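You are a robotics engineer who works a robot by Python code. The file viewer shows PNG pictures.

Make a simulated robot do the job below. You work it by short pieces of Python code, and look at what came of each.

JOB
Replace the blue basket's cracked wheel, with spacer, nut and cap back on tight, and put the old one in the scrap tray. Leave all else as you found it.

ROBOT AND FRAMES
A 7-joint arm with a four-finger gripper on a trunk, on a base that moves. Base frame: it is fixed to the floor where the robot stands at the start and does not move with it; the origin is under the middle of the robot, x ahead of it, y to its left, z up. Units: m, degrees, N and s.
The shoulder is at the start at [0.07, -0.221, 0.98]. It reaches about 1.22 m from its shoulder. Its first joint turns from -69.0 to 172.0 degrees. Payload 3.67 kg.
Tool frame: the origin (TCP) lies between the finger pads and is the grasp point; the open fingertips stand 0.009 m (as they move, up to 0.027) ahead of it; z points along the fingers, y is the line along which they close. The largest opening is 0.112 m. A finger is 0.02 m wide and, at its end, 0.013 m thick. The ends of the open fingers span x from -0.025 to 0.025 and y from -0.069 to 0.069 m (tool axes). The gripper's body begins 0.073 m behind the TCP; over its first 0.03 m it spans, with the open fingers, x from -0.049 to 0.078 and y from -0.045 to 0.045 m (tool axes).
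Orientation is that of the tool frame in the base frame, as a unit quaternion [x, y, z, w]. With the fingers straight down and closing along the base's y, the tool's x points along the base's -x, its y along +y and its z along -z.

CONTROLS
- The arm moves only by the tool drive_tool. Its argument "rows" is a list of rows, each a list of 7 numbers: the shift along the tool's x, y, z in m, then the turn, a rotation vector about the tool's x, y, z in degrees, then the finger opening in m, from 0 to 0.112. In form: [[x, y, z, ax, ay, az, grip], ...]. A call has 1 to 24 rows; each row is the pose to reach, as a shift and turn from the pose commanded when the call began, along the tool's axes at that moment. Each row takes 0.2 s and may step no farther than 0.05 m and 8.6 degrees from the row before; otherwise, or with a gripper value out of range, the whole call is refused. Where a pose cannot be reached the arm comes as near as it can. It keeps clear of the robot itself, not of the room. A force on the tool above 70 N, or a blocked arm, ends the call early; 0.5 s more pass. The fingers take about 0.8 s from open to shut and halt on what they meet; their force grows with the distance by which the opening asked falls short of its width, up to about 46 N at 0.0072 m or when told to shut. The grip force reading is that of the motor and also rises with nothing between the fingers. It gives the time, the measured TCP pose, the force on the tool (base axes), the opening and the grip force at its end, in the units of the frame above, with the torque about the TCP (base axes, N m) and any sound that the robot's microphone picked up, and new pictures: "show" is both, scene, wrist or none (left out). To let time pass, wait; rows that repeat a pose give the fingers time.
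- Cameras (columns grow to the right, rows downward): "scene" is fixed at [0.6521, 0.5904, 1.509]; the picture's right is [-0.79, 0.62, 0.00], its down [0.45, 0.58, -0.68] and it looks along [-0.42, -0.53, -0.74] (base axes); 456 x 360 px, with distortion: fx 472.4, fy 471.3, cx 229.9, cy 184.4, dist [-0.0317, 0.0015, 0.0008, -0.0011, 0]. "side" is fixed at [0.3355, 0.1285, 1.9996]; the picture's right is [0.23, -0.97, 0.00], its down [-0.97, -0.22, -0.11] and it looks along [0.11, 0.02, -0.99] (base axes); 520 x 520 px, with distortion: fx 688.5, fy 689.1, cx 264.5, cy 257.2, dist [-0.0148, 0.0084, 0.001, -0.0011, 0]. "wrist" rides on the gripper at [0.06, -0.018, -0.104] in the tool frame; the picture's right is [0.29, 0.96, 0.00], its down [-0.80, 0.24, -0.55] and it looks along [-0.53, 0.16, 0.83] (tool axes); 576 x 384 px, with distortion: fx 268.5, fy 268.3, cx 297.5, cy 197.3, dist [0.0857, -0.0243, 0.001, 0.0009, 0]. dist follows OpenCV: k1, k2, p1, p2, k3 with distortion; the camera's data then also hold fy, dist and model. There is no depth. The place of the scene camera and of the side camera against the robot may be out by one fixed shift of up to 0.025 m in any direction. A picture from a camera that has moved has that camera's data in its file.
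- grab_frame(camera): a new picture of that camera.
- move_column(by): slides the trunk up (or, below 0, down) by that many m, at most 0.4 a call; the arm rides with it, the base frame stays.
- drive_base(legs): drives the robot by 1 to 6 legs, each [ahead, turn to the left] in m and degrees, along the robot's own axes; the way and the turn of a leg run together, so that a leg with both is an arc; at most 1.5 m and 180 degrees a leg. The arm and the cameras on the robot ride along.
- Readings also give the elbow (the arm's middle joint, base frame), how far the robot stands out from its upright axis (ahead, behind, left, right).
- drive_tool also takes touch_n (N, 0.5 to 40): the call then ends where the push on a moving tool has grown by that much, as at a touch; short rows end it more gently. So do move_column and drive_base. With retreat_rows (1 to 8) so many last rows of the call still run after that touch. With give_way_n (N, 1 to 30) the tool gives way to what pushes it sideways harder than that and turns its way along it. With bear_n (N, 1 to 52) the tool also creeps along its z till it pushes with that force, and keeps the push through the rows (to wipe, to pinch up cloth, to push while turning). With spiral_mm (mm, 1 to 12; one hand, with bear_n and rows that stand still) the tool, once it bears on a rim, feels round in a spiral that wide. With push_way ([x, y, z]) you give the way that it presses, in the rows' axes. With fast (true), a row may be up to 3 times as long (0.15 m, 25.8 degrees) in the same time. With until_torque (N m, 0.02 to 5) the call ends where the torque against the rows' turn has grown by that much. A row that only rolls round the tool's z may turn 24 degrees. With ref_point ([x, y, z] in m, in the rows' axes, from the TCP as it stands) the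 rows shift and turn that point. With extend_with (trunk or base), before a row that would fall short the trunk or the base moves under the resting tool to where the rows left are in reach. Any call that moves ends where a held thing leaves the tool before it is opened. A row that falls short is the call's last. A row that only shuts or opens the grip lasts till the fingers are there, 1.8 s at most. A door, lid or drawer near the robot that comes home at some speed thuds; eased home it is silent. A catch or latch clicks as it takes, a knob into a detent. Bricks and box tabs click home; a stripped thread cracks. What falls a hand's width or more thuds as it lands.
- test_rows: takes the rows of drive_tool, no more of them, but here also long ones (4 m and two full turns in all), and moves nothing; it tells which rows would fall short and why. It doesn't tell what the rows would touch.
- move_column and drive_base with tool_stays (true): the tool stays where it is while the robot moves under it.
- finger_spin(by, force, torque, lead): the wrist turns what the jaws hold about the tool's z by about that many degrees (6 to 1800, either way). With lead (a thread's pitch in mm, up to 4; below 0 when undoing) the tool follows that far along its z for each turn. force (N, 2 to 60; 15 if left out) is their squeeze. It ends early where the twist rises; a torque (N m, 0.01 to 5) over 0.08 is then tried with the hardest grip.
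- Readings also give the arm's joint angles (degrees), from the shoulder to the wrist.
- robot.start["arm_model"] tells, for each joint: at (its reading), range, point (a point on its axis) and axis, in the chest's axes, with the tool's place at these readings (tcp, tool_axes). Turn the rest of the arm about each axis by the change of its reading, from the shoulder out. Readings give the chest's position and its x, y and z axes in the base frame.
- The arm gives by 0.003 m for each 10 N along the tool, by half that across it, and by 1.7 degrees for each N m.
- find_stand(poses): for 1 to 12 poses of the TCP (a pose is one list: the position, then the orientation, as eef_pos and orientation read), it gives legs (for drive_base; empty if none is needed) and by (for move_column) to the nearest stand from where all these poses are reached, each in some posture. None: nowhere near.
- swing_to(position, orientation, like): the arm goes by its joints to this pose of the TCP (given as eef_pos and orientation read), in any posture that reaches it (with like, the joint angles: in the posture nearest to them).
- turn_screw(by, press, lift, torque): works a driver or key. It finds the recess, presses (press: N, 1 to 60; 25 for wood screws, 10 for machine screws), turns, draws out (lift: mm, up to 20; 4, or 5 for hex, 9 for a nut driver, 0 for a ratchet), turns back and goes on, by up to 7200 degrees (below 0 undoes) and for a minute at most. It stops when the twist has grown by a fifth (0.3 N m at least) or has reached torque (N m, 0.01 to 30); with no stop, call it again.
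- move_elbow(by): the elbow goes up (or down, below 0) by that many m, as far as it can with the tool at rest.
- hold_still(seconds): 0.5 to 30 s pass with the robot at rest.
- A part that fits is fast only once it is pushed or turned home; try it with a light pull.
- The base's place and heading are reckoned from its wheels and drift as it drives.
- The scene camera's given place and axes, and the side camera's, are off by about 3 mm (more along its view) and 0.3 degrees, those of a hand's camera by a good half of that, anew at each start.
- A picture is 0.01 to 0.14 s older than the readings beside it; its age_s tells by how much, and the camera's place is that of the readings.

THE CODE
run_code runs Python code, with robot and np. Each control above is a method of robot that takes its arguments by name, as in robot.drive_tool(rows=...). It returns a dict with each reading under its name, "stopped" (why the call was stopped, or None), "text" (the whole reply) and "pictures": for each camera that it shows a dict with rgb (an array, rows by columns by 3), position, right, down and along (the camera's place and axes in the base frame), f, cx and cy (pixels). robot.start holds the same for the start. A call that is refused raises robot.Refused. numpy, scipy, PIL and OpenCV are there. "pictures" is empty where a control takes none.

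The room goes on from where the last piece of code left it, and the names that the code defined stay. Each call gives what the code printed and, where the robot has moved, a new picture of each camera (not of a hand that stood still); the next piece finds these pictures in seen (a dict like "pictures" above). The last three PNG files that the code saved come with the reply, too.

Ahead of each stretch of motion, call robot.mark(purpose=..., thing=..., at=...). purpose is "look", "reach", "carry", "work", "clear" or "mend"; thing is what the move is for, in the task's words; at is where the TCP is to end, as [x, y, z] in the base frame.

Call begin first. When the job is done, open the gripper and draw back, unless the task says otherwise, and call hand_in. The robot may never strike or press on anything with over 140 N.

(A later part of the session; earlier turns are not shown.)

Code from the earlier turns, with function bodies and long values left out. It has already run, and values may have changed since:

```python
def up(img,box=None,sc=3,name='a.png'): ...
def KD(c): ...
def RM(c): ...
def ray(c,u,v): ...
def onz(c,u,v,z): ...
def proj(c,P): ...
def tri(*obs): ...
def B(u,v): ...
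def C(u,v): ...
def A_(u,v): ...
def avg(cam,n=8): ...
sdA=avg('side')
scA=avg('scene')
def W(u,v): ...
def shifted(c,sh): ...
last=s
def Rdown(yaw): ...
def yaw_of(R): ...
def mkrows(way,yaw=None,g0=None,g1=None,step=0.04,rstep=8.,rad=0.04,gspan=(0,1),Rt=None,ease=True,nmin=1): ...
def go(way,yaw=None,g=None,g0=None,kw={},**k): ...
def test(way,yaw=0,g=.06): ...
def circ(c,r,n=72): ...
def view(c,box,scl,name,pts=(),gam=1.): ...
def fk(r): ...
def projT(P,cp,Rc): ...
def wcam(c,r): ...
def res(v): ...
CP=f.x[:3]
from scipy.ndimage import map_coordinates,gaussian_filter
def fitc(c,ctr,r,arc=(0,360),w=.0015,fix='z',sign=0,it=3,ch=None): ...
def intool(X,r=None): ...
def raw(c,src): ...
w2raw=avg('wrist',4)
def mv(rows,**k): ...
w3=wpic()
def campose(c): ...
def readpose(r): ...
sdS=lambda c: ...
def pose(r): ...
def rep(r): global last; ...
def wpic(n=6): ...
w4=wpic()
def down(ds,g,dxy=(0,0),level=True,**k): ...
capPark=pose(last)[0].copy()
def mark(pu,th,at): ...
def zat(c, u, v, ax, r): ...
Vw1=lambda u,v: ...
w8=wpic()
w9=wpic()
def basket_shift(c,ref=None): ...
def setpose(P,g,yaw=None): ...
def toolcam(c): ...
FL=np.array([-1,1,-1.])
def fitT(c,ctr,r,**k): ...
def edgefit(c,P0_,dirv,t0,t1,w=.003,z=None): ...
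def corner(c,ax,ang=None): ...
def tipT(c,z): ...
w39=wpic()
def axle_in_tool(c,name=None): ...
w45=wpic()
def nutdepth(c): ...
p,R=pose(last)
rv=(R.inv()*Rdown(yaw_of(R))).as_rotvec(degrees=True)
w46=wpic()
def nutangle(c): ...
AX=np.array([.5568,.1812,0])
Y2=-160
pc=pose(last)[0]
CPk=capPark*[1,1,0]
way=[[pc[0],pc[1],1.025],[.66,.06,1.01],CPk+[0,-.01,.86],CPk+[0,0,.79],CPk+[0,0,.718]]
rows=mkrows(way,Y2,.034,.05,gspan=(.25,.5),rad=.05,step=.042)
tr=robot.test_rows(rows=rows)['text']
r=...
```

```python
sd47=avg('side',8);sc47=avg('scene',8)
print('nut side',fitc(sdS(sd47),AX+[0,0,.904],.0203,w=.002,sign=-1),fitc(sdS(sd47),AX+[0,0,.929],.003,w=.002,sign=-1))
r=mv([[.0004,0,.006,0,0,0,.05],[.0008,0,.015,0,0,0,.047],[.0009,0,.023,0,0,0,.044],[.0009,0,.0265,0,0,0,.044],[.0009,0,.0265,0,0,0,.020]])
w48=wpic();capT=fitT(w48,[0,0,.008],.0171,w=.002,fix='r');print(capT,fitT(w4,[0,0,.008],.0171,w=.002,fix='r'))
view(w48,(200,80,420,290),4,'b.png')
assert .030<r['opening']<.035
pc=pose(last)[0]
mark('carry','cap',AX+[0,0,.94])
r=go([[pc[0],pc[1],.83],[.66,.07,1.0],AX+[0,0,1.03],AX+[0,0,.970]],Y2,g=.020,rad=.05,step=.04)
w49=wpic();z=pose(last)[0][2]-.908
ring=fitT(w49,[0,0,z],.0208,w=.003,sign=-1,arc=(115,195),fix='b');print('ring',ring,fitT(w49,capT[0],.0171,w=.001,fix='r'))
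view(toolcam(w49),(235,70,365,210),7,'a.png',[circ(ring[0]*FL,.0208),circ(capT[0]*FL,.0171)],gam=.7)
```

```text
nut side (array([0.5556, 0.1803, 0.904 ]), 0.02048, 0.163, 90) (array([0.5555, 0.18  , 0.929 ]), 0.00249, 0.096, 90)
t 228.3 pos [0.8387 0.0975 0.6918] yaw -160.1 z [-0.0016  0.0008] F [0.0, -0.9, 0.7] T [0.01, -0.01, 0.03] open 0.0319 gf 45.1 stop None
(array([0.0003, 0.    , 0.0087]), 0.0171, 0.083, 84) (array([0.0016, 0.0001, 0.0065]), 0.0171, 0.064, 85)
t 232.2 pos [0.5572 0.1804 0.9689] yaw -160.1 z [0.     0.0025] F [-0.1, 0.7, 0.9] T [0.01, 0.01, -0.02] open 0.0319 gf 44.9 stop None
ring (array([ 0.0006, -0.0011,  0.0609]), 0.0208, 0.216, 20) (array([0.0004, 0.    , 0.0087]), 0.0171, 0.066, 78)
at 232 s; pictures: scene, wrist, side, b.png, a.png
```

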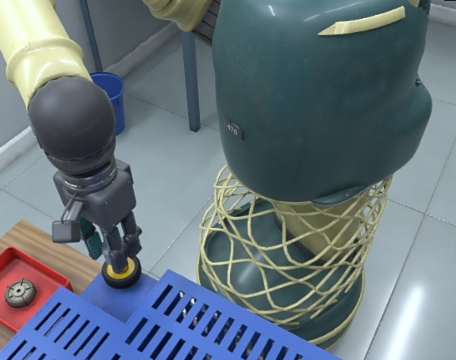

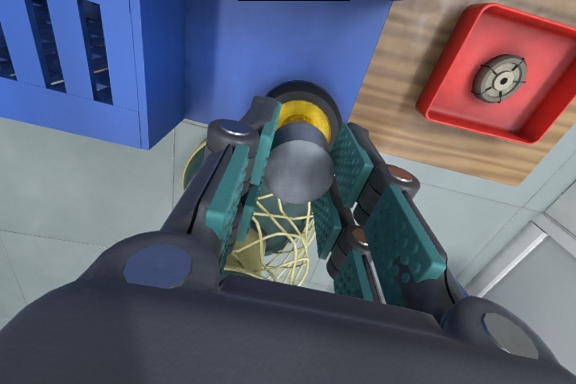

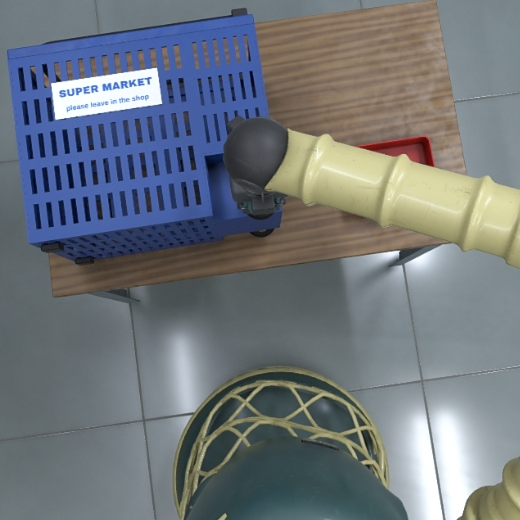

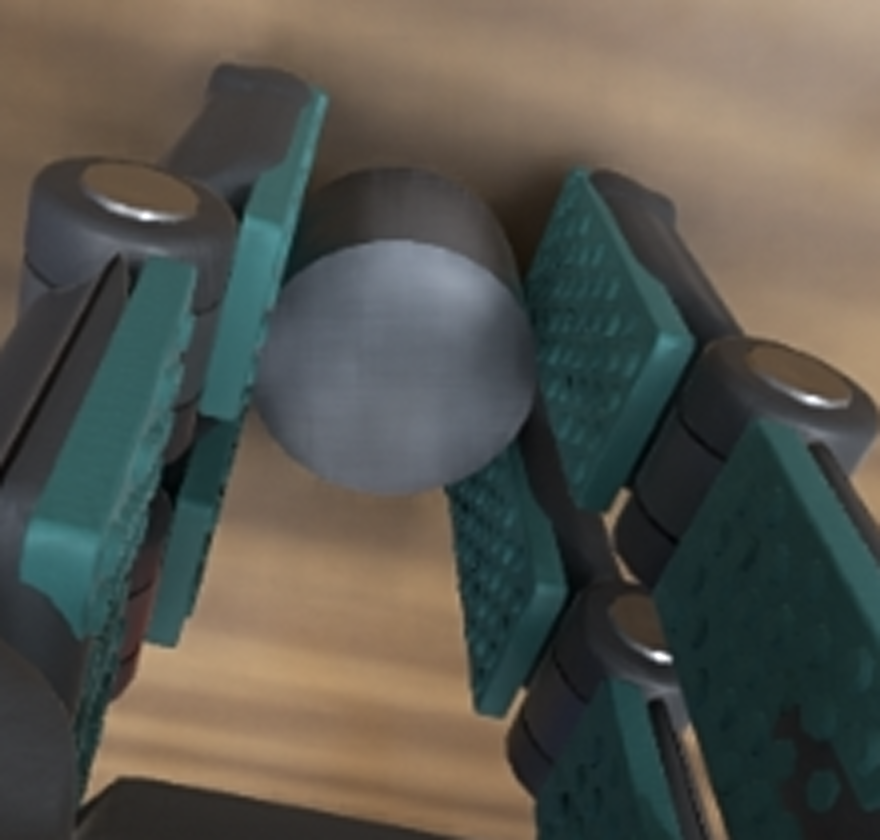

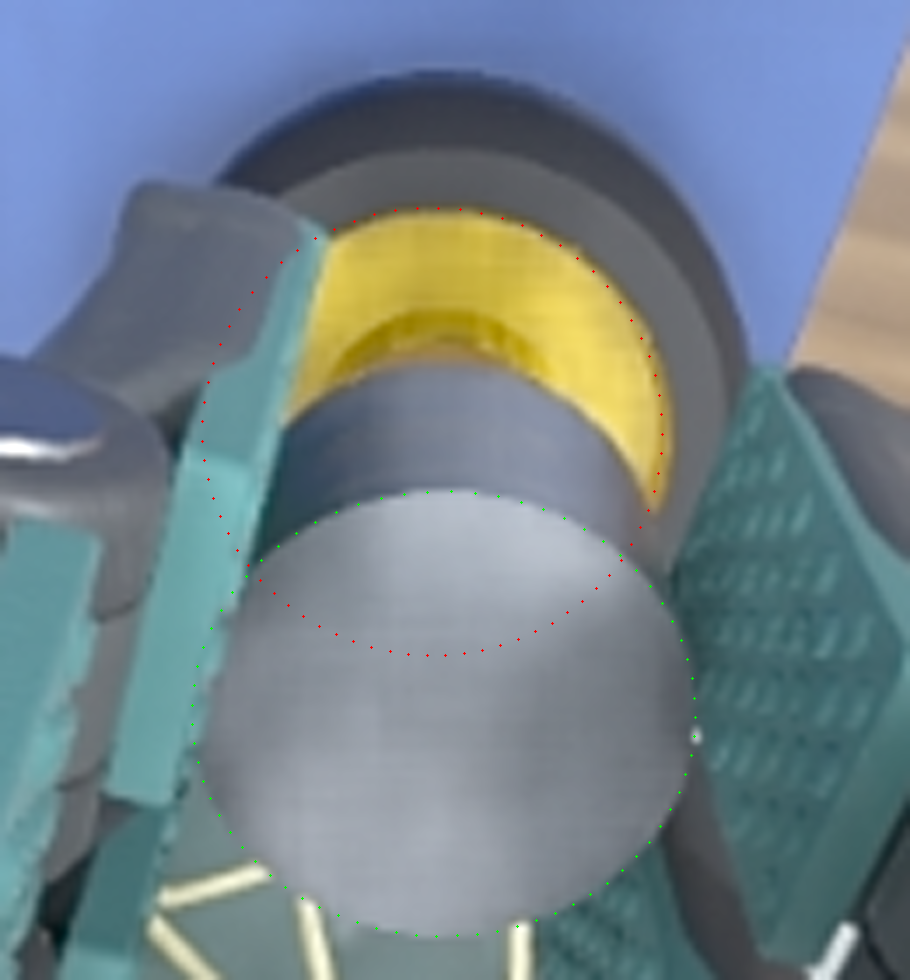

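```python
ring=fitT(w49,[0,0,z],.0208,w=.002,sign=-1,ch=[.5,.5,-1],arc=(140,250),fix='b');print('ring',ring)
e=(ring[0]-capT[0])[:2];print(e)
assert np.linalg.norm(e)<.003
mark('work','cap',AX+[0,0,.941])
r=mv([[e[0],e[1],d,0,0,0,.020] for d in [.003,.007,.011,.014,.017,.020,.022,.024,.0255,.027,.0285,.030,.0315,.033,.0345,.036,.0375,.039]],touch_n=20)
print(r['text'])
w50=wpic();c50=fitT(w50,capT[0],.0171,w=.001,fix='r');print(c50,'cap top z',pose(last)[0][2]-c50[0][2], 'first',campose(w2raw)[0][2]-fitT(w2raw,[0,0,.007],.0171,w=.002,fix='r')[0][2])
view(w50,(235,70,365,210),7,'a.png',gam=.7);sc50=avg('scene',6);view(sc50,(60,200,180,320),8,'c.png',gam=.8);basket_shift(avg('side',3))
```

```text
ring (array([ 0.0005, -0.0002,  0.0609]), 0.0208, 0.047, 22)
[ 0.0002 -0.0002]
t 234.2 pos [0.5578 0.1823 0.9571] yaw -160.0 z [-0.0021  0.0013] F [-0.3, 0.1, 1.4] T [-0.02, -0.01, 0.02] open 0.0319 gf 45.8 stop stopped in row 8: the force on the tool changed by as much as was asked; the commanded pose now lies on the row's line, as far along as the tool got
    {'stopped in row 8': "the force on the tool changed by as much as was asked; the commanded pose now lies on the row's line, as far along as the tool got"}
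time_s: 234.2
eef_pos: [0.5576, 0.1815, 0.9585]
orientation: [0.985, 0.172, -0.001, 0.0]
ft_force: [-0.3, 0.1, 1.4]
ft_torque: [-0.02, -0.01, 0.02]
opening: 0.0319
grasp_force: 45.8
joint angles: [129.9, 9.8, 71.8, 105.4, 127.0, 72.5, 63.4]
elbow: [0.4739, -0.2763, 1.3052]
joints allow a turn about the tool's z of: [130.0, -250.0]
trunk travel left (down, up): [-0.428, 0.412]
robot x, y, heading: [-0.0012, -0.0035, -0.2]
stands out: [0.635, 0.28, 0.3, 0.353]
chest position: [0.0013, -0.0011, 0.9793]
chest axes: [[1.0, 0.0, 0.0], [0.0, 1.0, 0.0003], [0.0, -0.0003, 1.0]]
stopped in row 8: the force on the tool changed by as much as was asked; the commanded pose now lies on the row's line, as far along as the tool got
(array([0.0004, 0.    , 0.0086]), 0.0171, 0.088, 76) cap top z 0.9484418325108344 first 0.9327117955949379
cc 0.997 rot 0.82 shift axle,centre,corners mm [array([ 7.3, -1.5]), array([ 4.4, -0.6]), array([1. , 0.5]), array([ 2.3, -3.6]), array([6.6, 2.6])]
at 234 s; pictures: scene, wrist, side, a.png, c.png
```

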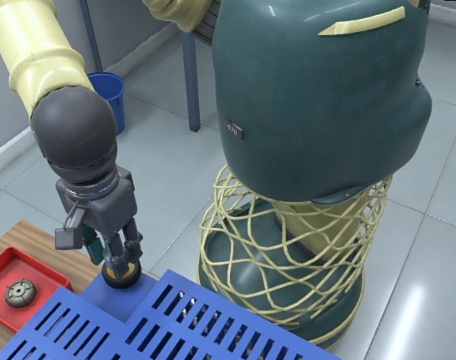

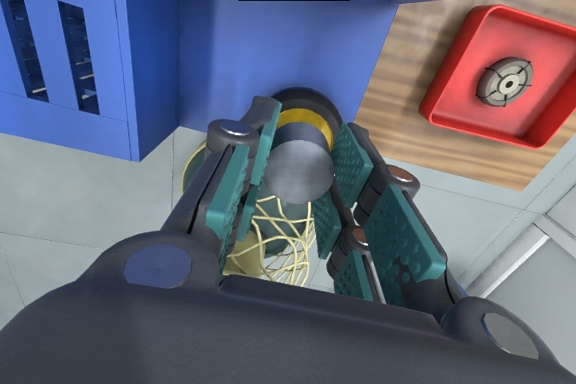

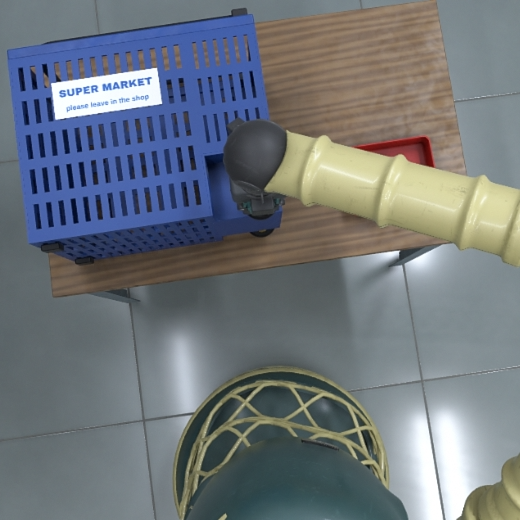

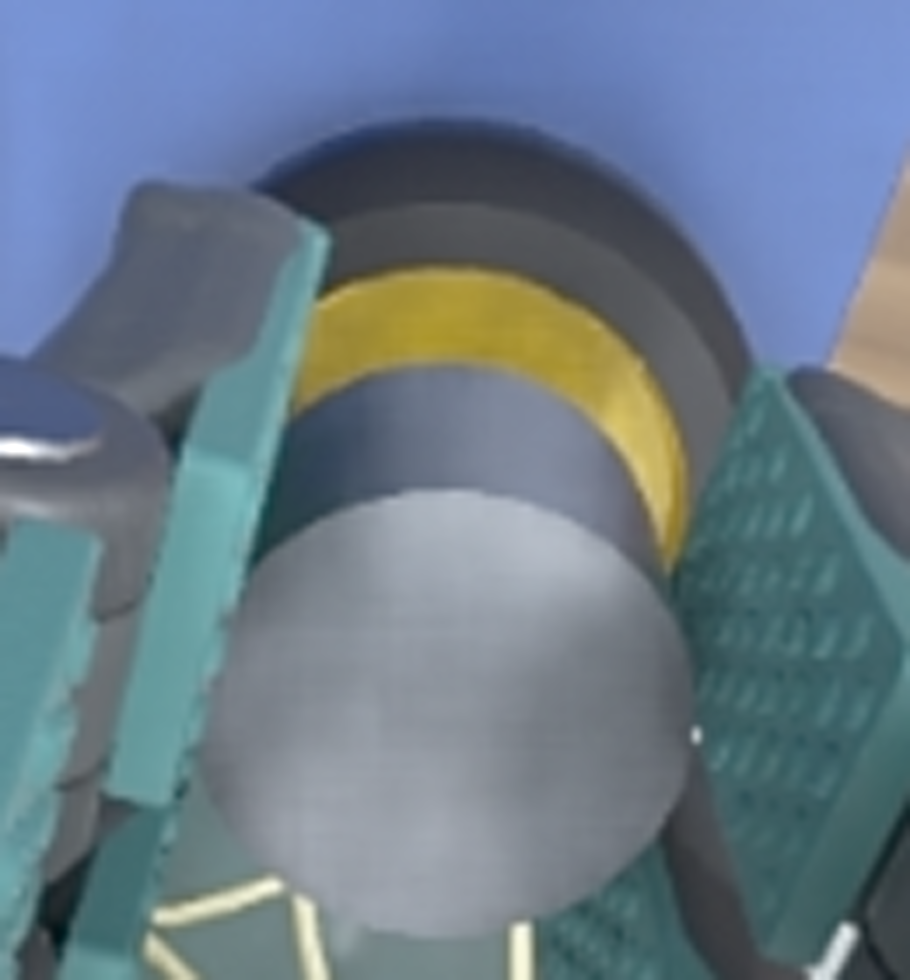

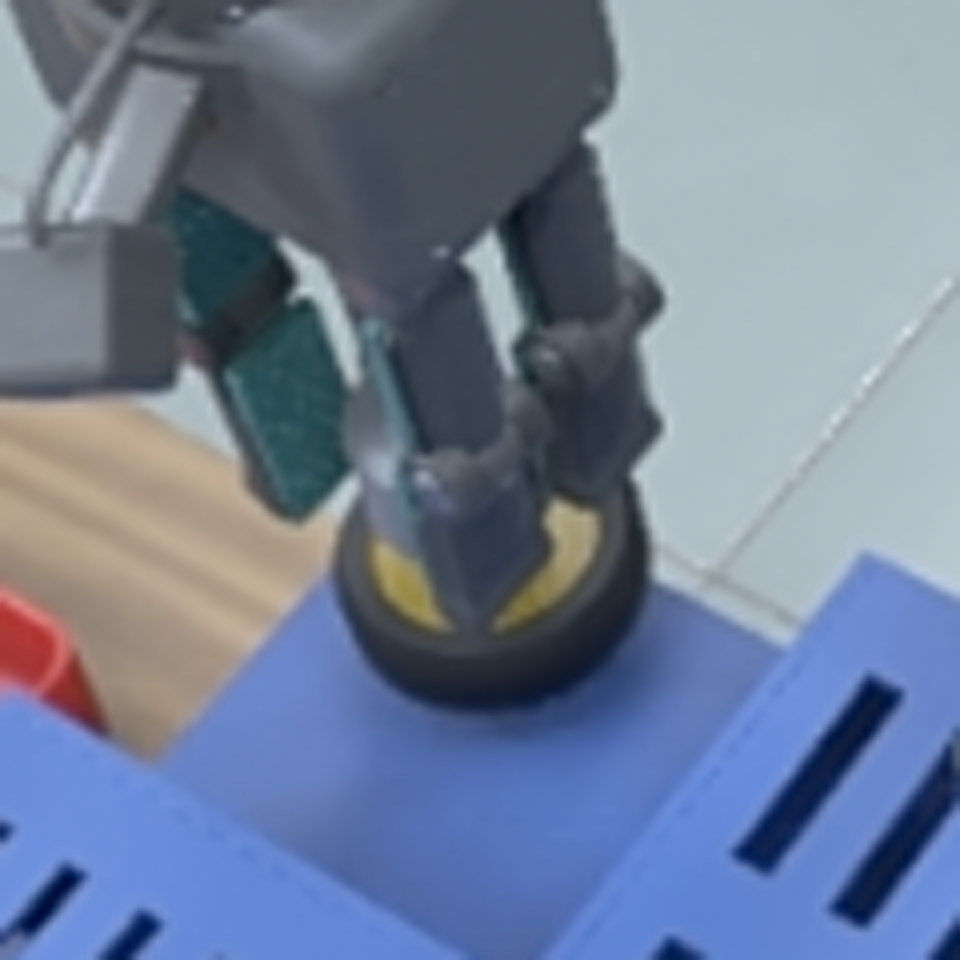

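```python
z=pose(last)[0][2]-.908
for dz in (-.001,0,.001): print('ring',fitT(w50,[0,0,z+dz],.0208,w=.002,sign=-1,ch=[.5,.5,-1],arc=(145,245),fix='b'))
# reference: ring against the axle tip at this roll
for c in (w45,w46):
    zz=campose(c)[0][2]
    print(fitT(c,[0,0,zz-.908],.0208,w=.002,sign=-1,ch=[.5,.5,-1],arc=(145,245),fix='b')[0],fitT(c,[0,0,zz-.931],.003,w=.002,sign=-1)[0])
for h_ in (.023,.024,.025):
    print('cap bottom',fitT(w50,capT[0]+[0,0,h_],.0171,w=.0015,sign=1,ch=[.5,.5,-1],arc=(150,240),fix='b'))
for rr in (.017,.0171,.0172): print('cap top',fitT(w50,capT[0],rr,w=.001,fix='r'), fitT(w3,[.001,0,.007],rr,w=.001,fix='r')[0])
ring=fitT(w50,[0,0,z],.0208,w=.002,sign=-1,ch=[.5,.5,-1],arc=(145,245),fix='b')
view(toolcam(w50),(235,70,365,210),7,'a.png',[circ(ring[0]*FL,.0208),circ(capT[0]*FL,.0171),circ((capT[0]+[0,0,.024])*FL,.0171)],gam=.7)
```

```text
ring (array([-0.0005,  0.0003,  0.0481]), 0.0208, 0.047, 22)
ring (array([-0.0007,  0.0004,  0.0491]), 0.0208, 0.048, 22)
ring (array([-0.001 ,  0.0005,  0.0501]), 0.0208, 0.04, 22)
[0.0022 0.0006 0.0386] [0.0013 0.001  0.0156]
[ 0.0009 -0.0007  0.0328] [-0.     -0.0005  0.0098]
cap bottom (array([ 0.001 , -0.0003,  0.0317]), 0.0171, 0.038, 23)
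cap bottom (array([ 0.0007, -0.0002,  0.0327]), 0.0171, 0.037, 23)
cap bottom (array([ 0.0004, -0.0001,  0.0337]), 0.0171, 0.04, 23)
cap top (array([ 0.0007, -0.0001,  0.008 ]), 0.017, 0.085, 76) [ 0.0019 -0.0001  0.0059]
cap top (array([0.0004, 0.    , 0.0086]), 0.0171, 0.088, 76) [0.0016 0.     0.0066]
cap top (array([0.0001, 0.0001, 0.0093]), 0.0172, 0.09, 77) [0.0013 0.0001 0.0072]
at 234 s; pictures: a.png
```

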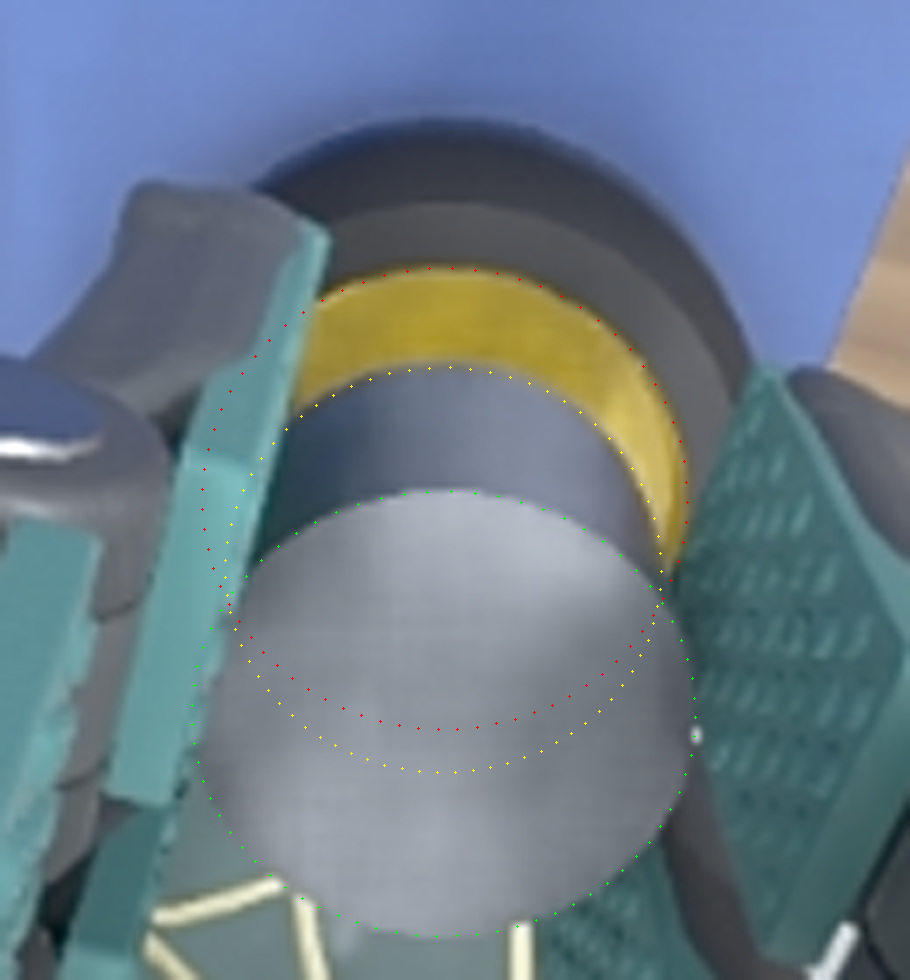

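```python
mark('mend','cap',AX+[0,0,.945])
ex,ey=-.0021,.0007
r=mv([[ex/2,ey/2,-.001,0,0,0,.02],[ex,ey,-.001,0,0,0,.02]]+[[ex,ey,d,0,0,0,.020] for d in [.0005,.002,.004,.007,.010,.012,.0135,.015,.0165,.018,.0195]],touch_n=5)
w51=wpic();c51=fitT(w51,capT[0],.0171,w=.001,fix='r');print(c51,'cap top z',pose(last)[0][2]-c51[0][2])
print('ring',fitT(w51,[0,0,pose(last)[0][2]-.908],.0208,w=.002,sign=-1,ch=[.5,.5,-1],arc=(145,235),fix='b'))
view(w51,(235,70,365,210),7,'a.png',gam=.7)
```

```text
t 237.2 pos [0.5559 0.1805 0.9431] yaw -160.0 z [-0.0011  0.0023] F [-0.5, 0.3, 1.0] T [0.0, -0.02, -0.03] open 0.0319 gf 45.3 stop stopped in row 13: the force on the tool changed by as much as was asked; the commanded pose now lies on the row's line, as far along as the tool got
    {'stopped in row 13': "the force on the tool changed by as much as was asked; the commanded pose now lies on the row's line, as far along as the tool got"}
(array([0.0004, 0.    , 0.0087]), 0.0171, 0.066, 80) cap top z 0.9343707754685928
ring (array([ 0.0011, -0.0004,  0.0351]), 0.0208, 0.044, 21)
at 237 s; pictures: scene, wrist, side, a.png
```

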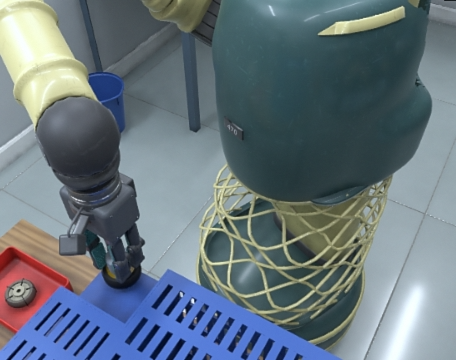

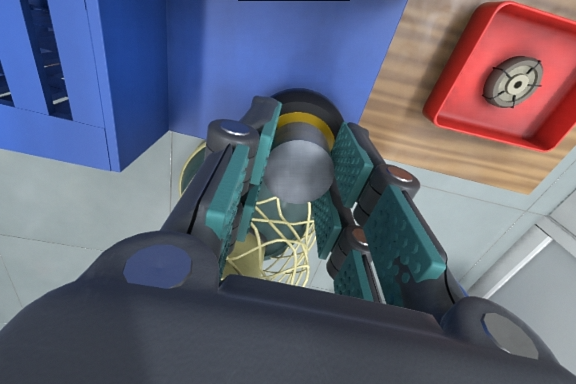

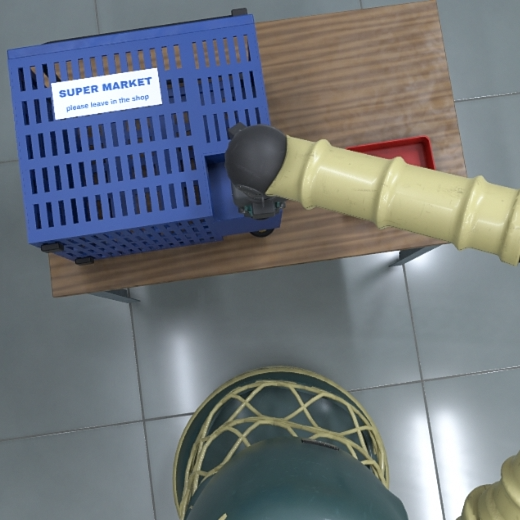

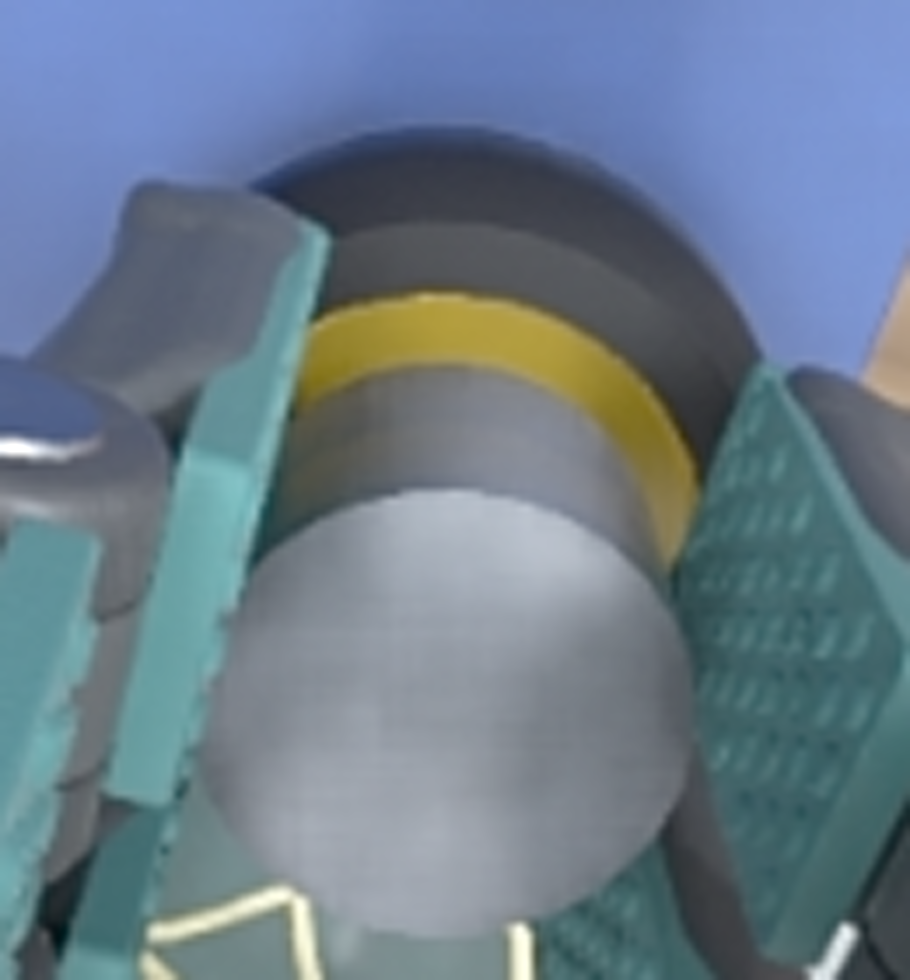

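```python
mark('work','cap',[.5559,.1805,.941])
r=mv([[0,0,d,0,0,0,.020] for d in np.arange(1,13)*.001],touch_n=22)
print(r['text'])
w52=wpic();c52=fitT(w52,capT[0],.0171,w=.001,fix='r');print(c52,'cap top z',pose(last)[0][2]-c52[0][2])
for c in (w51,w52): print('ring',fitT(c,[0,0,.0351],.0208,w=.002,sign=-1,ch=[.5,.5,-1],arc=(145,235),fix='b'))
view(w52,(235,70,365,210),7,'a.png',gam=.7);view(w3,(235,70,365,210),7,'b.png',gam=.7);basket_shift(avg('side',3))
```

```text
t 240.2 pos [0.5558 0.1812 0.9417] yaw -160.0 z [ 0.0061 -0.0041] F [0.3, 2.0, 1.1] T [-0.02, -0.04, -0.01] open 0.0319 gf 45.2 stop stopped in row 12: the force on the tool changed by as much as was asked; the commanded pose now lies on the row's line, as far along as the tool got
    {'heard': 'snap', 'stopped in row 12': "the force on the tool changed by as much as was asked; the commanded pose now lies on the row's line, as far along as the tool got"}
time_s: 240.2
eef_pos: [0.5565, 0.181, 0.9425]
orientation: [0.985, 0.172, 0.002, 0.002]
ft_force: [0.3, 2.0, 1.1]
ft_torque: [-0.02, -0.04, -0.01]
opening: 0.0319
grasp_force: 45.2
joint angles: [129.6, 9.5, 70.8, 106.6, 125.8, 71.1, 64.3]
elbow: [0.4772, -0.2731, 1.3013]
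joints allow a turn about the tool's z of: [130.0, -250.0]
trunk travel left (down, up): [-0.428, 0.412]
robot x, y, heading: [-0.0012, -0.0035, -0.2]
stands out: [0.632, 0.28, 0.3, 0.352]
chest position: [0.0015, -0.0009, 0.9794]
chest axes: [[1.0, 0.0001, -0.0002], [-0.0001, 1.0, 0.0], [0.0002, 0.0, 1.0]]
heard: snap
stopped in row 12: the force on the tool changed by as much as was asked; the commanded pose now lies on the row's line, as far along as the tool got
(array([ 0.0004, -0.    ,  0.0085]), 0.0171, 0.085, 80) cap top z 0.9331160689439094
ring (array([ 0.0011, -0.0004,  0.0351]), 0.0208, 0.044, 21)
ring (array([ 0.0008, -0.0003,  0.0351]), 0.0208, 0.063, 21)
cc 0.997 rot 0.86 shift axle,centre,corners mm [array([ 7.6, -1.4]), array([ 4.5, -0.5]), array([1. , 0.7]), array([ 2.4, -3.6]), array([6.9, 2.9])]
at 240 s; pictures: scene, wrist, side, a.png, b.png
```

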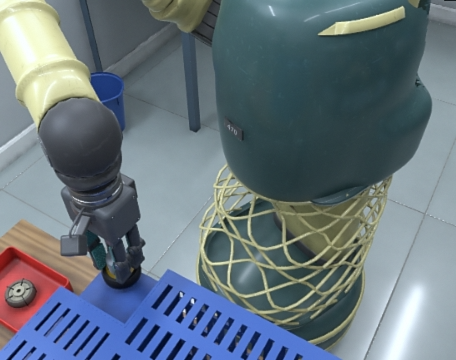

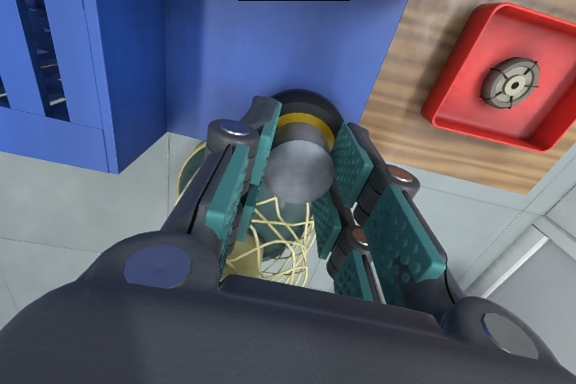

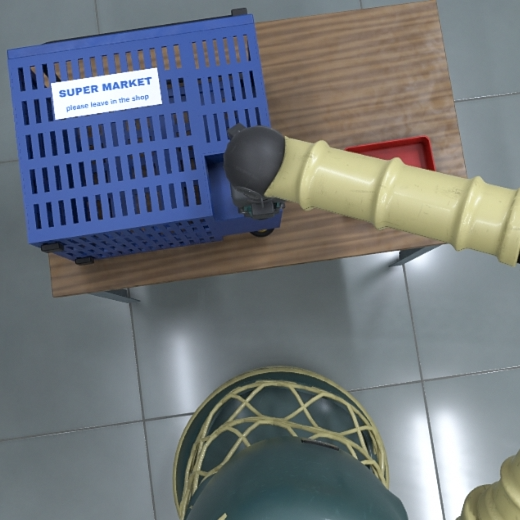

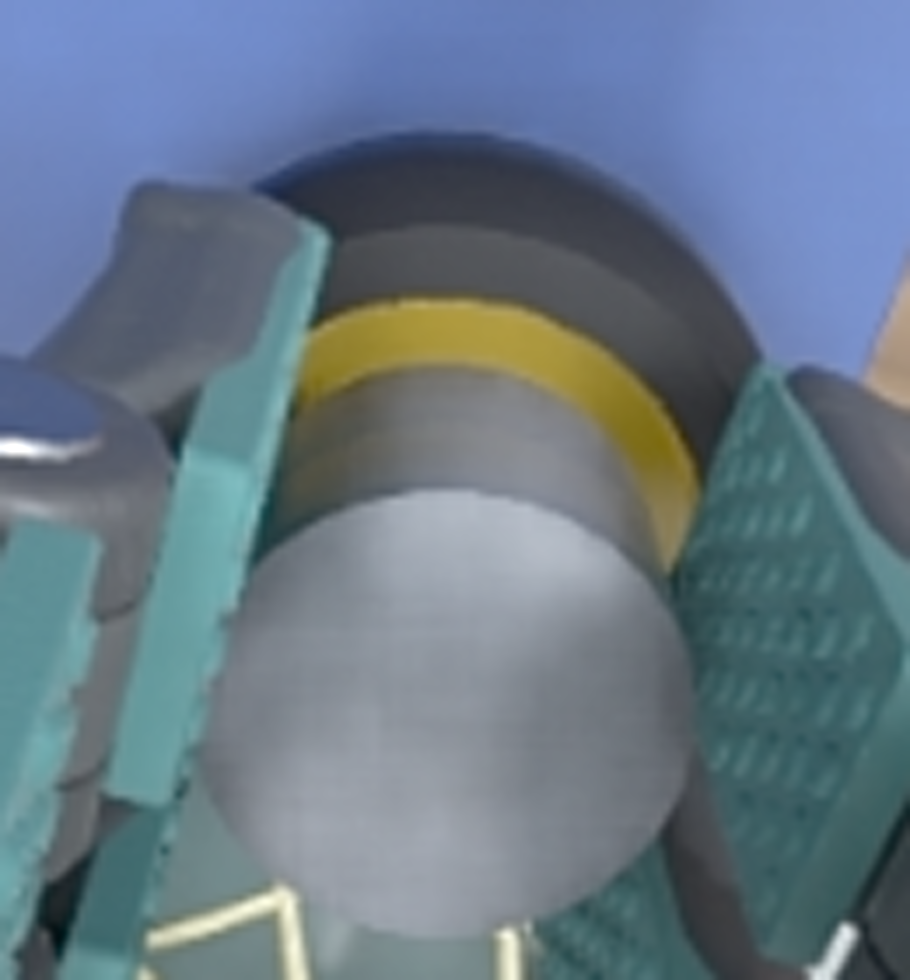

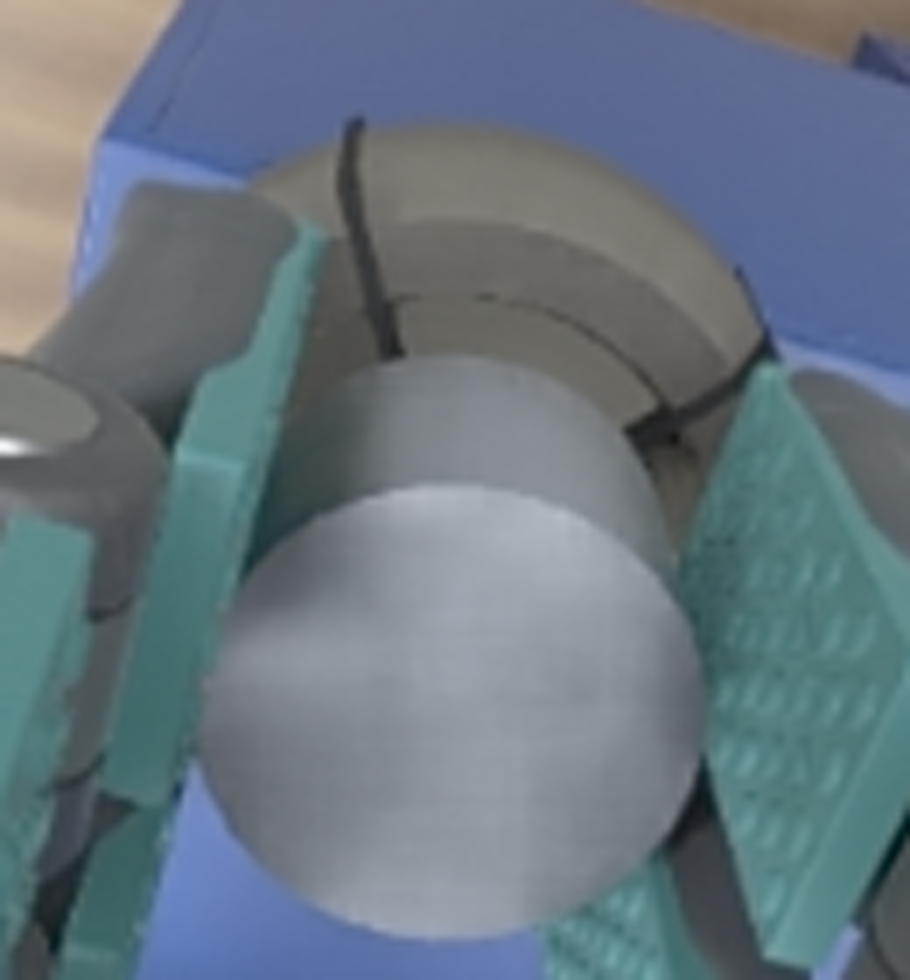

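```python
r=mv([[0,0,-.0006,0,0,0,.020]]+[[0,0,-.0012,0,0,0,.020]]*4)
w53=wpic()
for c in (w52,w53): print('ring',fitT(c,[0,0,.0351],.0208,w=.002,sign=-1,ch=[.5,.5,-1],arc=(145,235),fix='b'))
```

```text
t 241.3 pos [0.5558 0.1811 0.9417] yaw -160.0 z [ 0.0067 -0.0032] F [2.6, -1.6, -2.3] T [-0.03, -0.07, -0.02] open 0.0319 gf 45.1 stop None
    {'mean force': [1.63, -0.58, -2.51]}
ring (array([ 0.0008, -0.0003,  0.0351]), 0.0208, 0.063, 21)
ring (array([ 0.0008, -0.0003,  0.0351]), 0.0208, 0.054, 21)
at 241 s; pictures: scene, wrist, side
```

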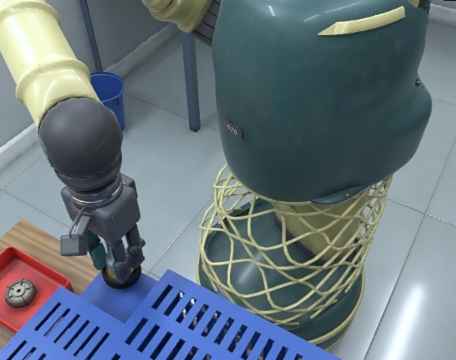

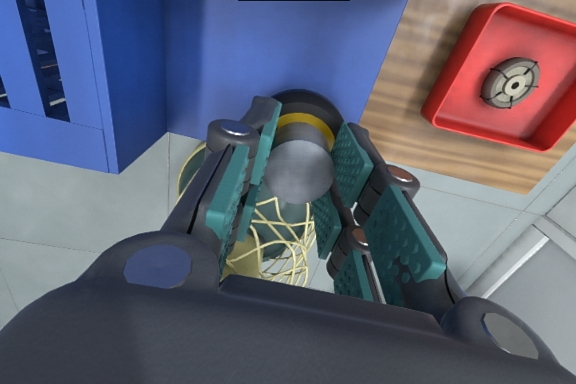

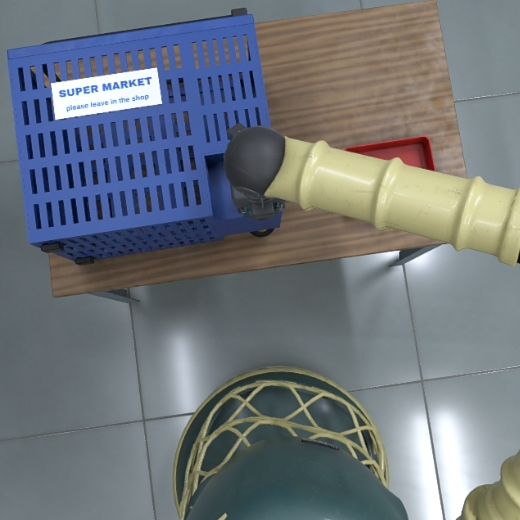

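```python
pc=pose(last)[0];end=np.array([.50,.06,1.10])
mark('clear','cap',end)
mv([[0,0,0,0,0,0,.055]])
r=go([[pc[0],pc[1],1.05],end],Y2,g=.09,g0=.055,gspan=(.3,1),rad=.05,step=.035)
scF=avg('scene',8);sdF=avg('side',8);d=basket_shift(sdF)
print('cap side now',fitc(sdS(sdF),[.556,.180,.930],.0172,w=.003),'scene',fitc(sdS(scF),[.556,.180,.930],.0172,w=.002,sign=-1,arc=(0,160),fix='b'))
print('cap side first',fitc(sdS(sdA),[.549,.182,.930],.0172,w=.003),'scene',fitc(sdS(scA),[.549,.182,.930],.0172,w=.002,sign=-1,arc=(0,160),fix='b'))
view(scF,(0,200,240,360),5,'a.png');view(sdF,(200,60,460,260),4,'b.png')
```

```text
t 241.9 pos [0.5553 0.1811 0.9424] yaw -160.0 z [0.0001 0.0012] F [0.1, 0.1, -0.4] T [0.0, 0.01, 0.02] open 0.0552 gf 0.1 stop None
    {'mean force': [1.2, -1.02, -1.09]}
t 244.5 pos [0.5015 0.0595 1.0991] yaw -159.7 z [-0.0028 -0.001 ] F [0.4, -0.1, 0.2] T [0.02, 0.02, 0.01] open 0.091 gf 0.0 stop None
cc 0.997 rot 0.85 shift axle,centre,corners mm [array([ 7.5, -1.4]), array([ 4.5, -0.5]), array([1. , 0.7]), array([ 2.4, -3.6]), array([6.9, 2.9])]
cap side now (array([0.5565, 0.1803, 0.93  ]), 0.01707, 0.097, 86) scene (array([0.5571, 0.1794, 0.93  ]), 0.0172, 0.082, 40)
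cap side first (array([0.5488, 0.1817, 0.93  ]), 0.01698, 0.097, 90) scene (array([0.5495, 0.1808, 0.93  ]), 0.0172, 0.088, 40)
at 244 s; pictures: scene, wrist, side, a.png, b.png
```

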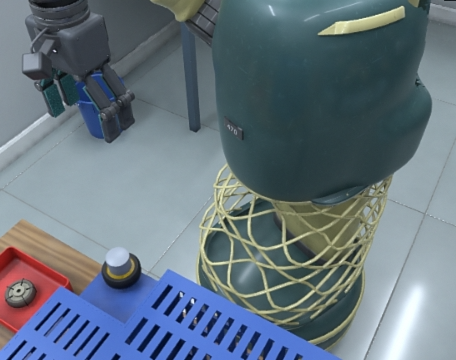

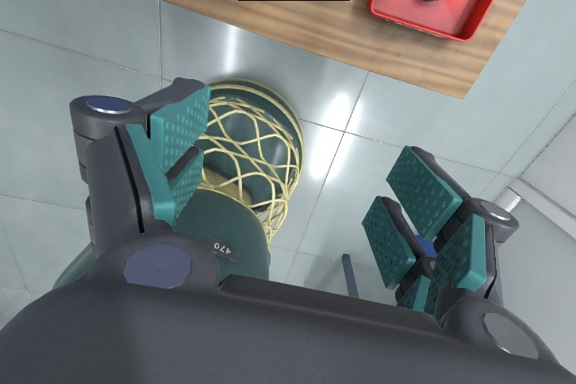

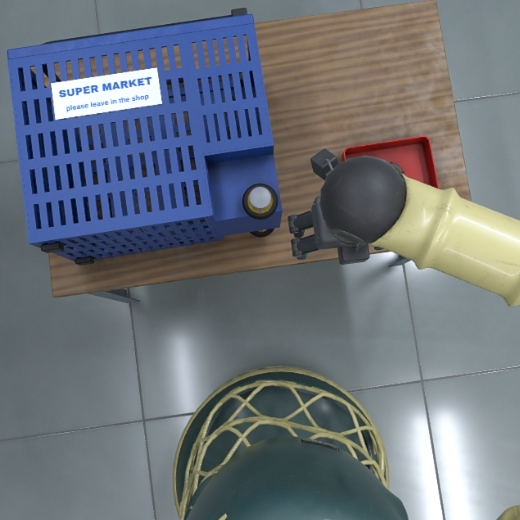

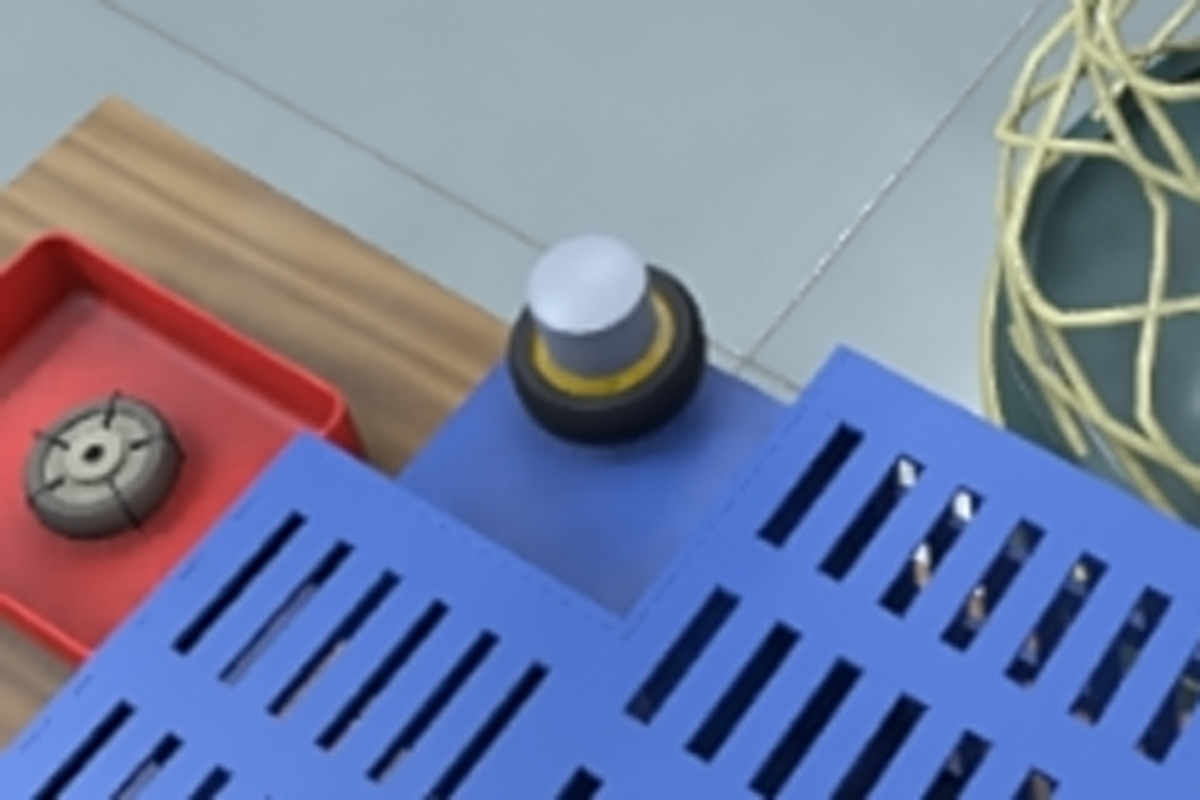

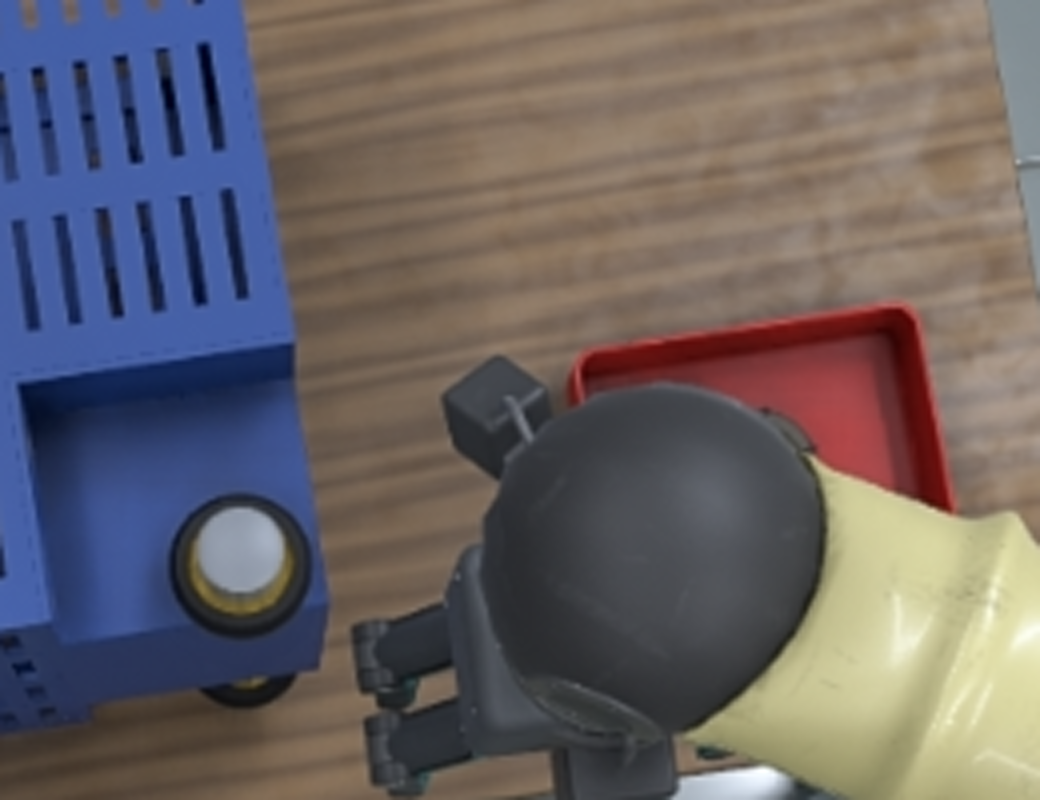

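Request:
hand_in()

```text
Handed in.
```

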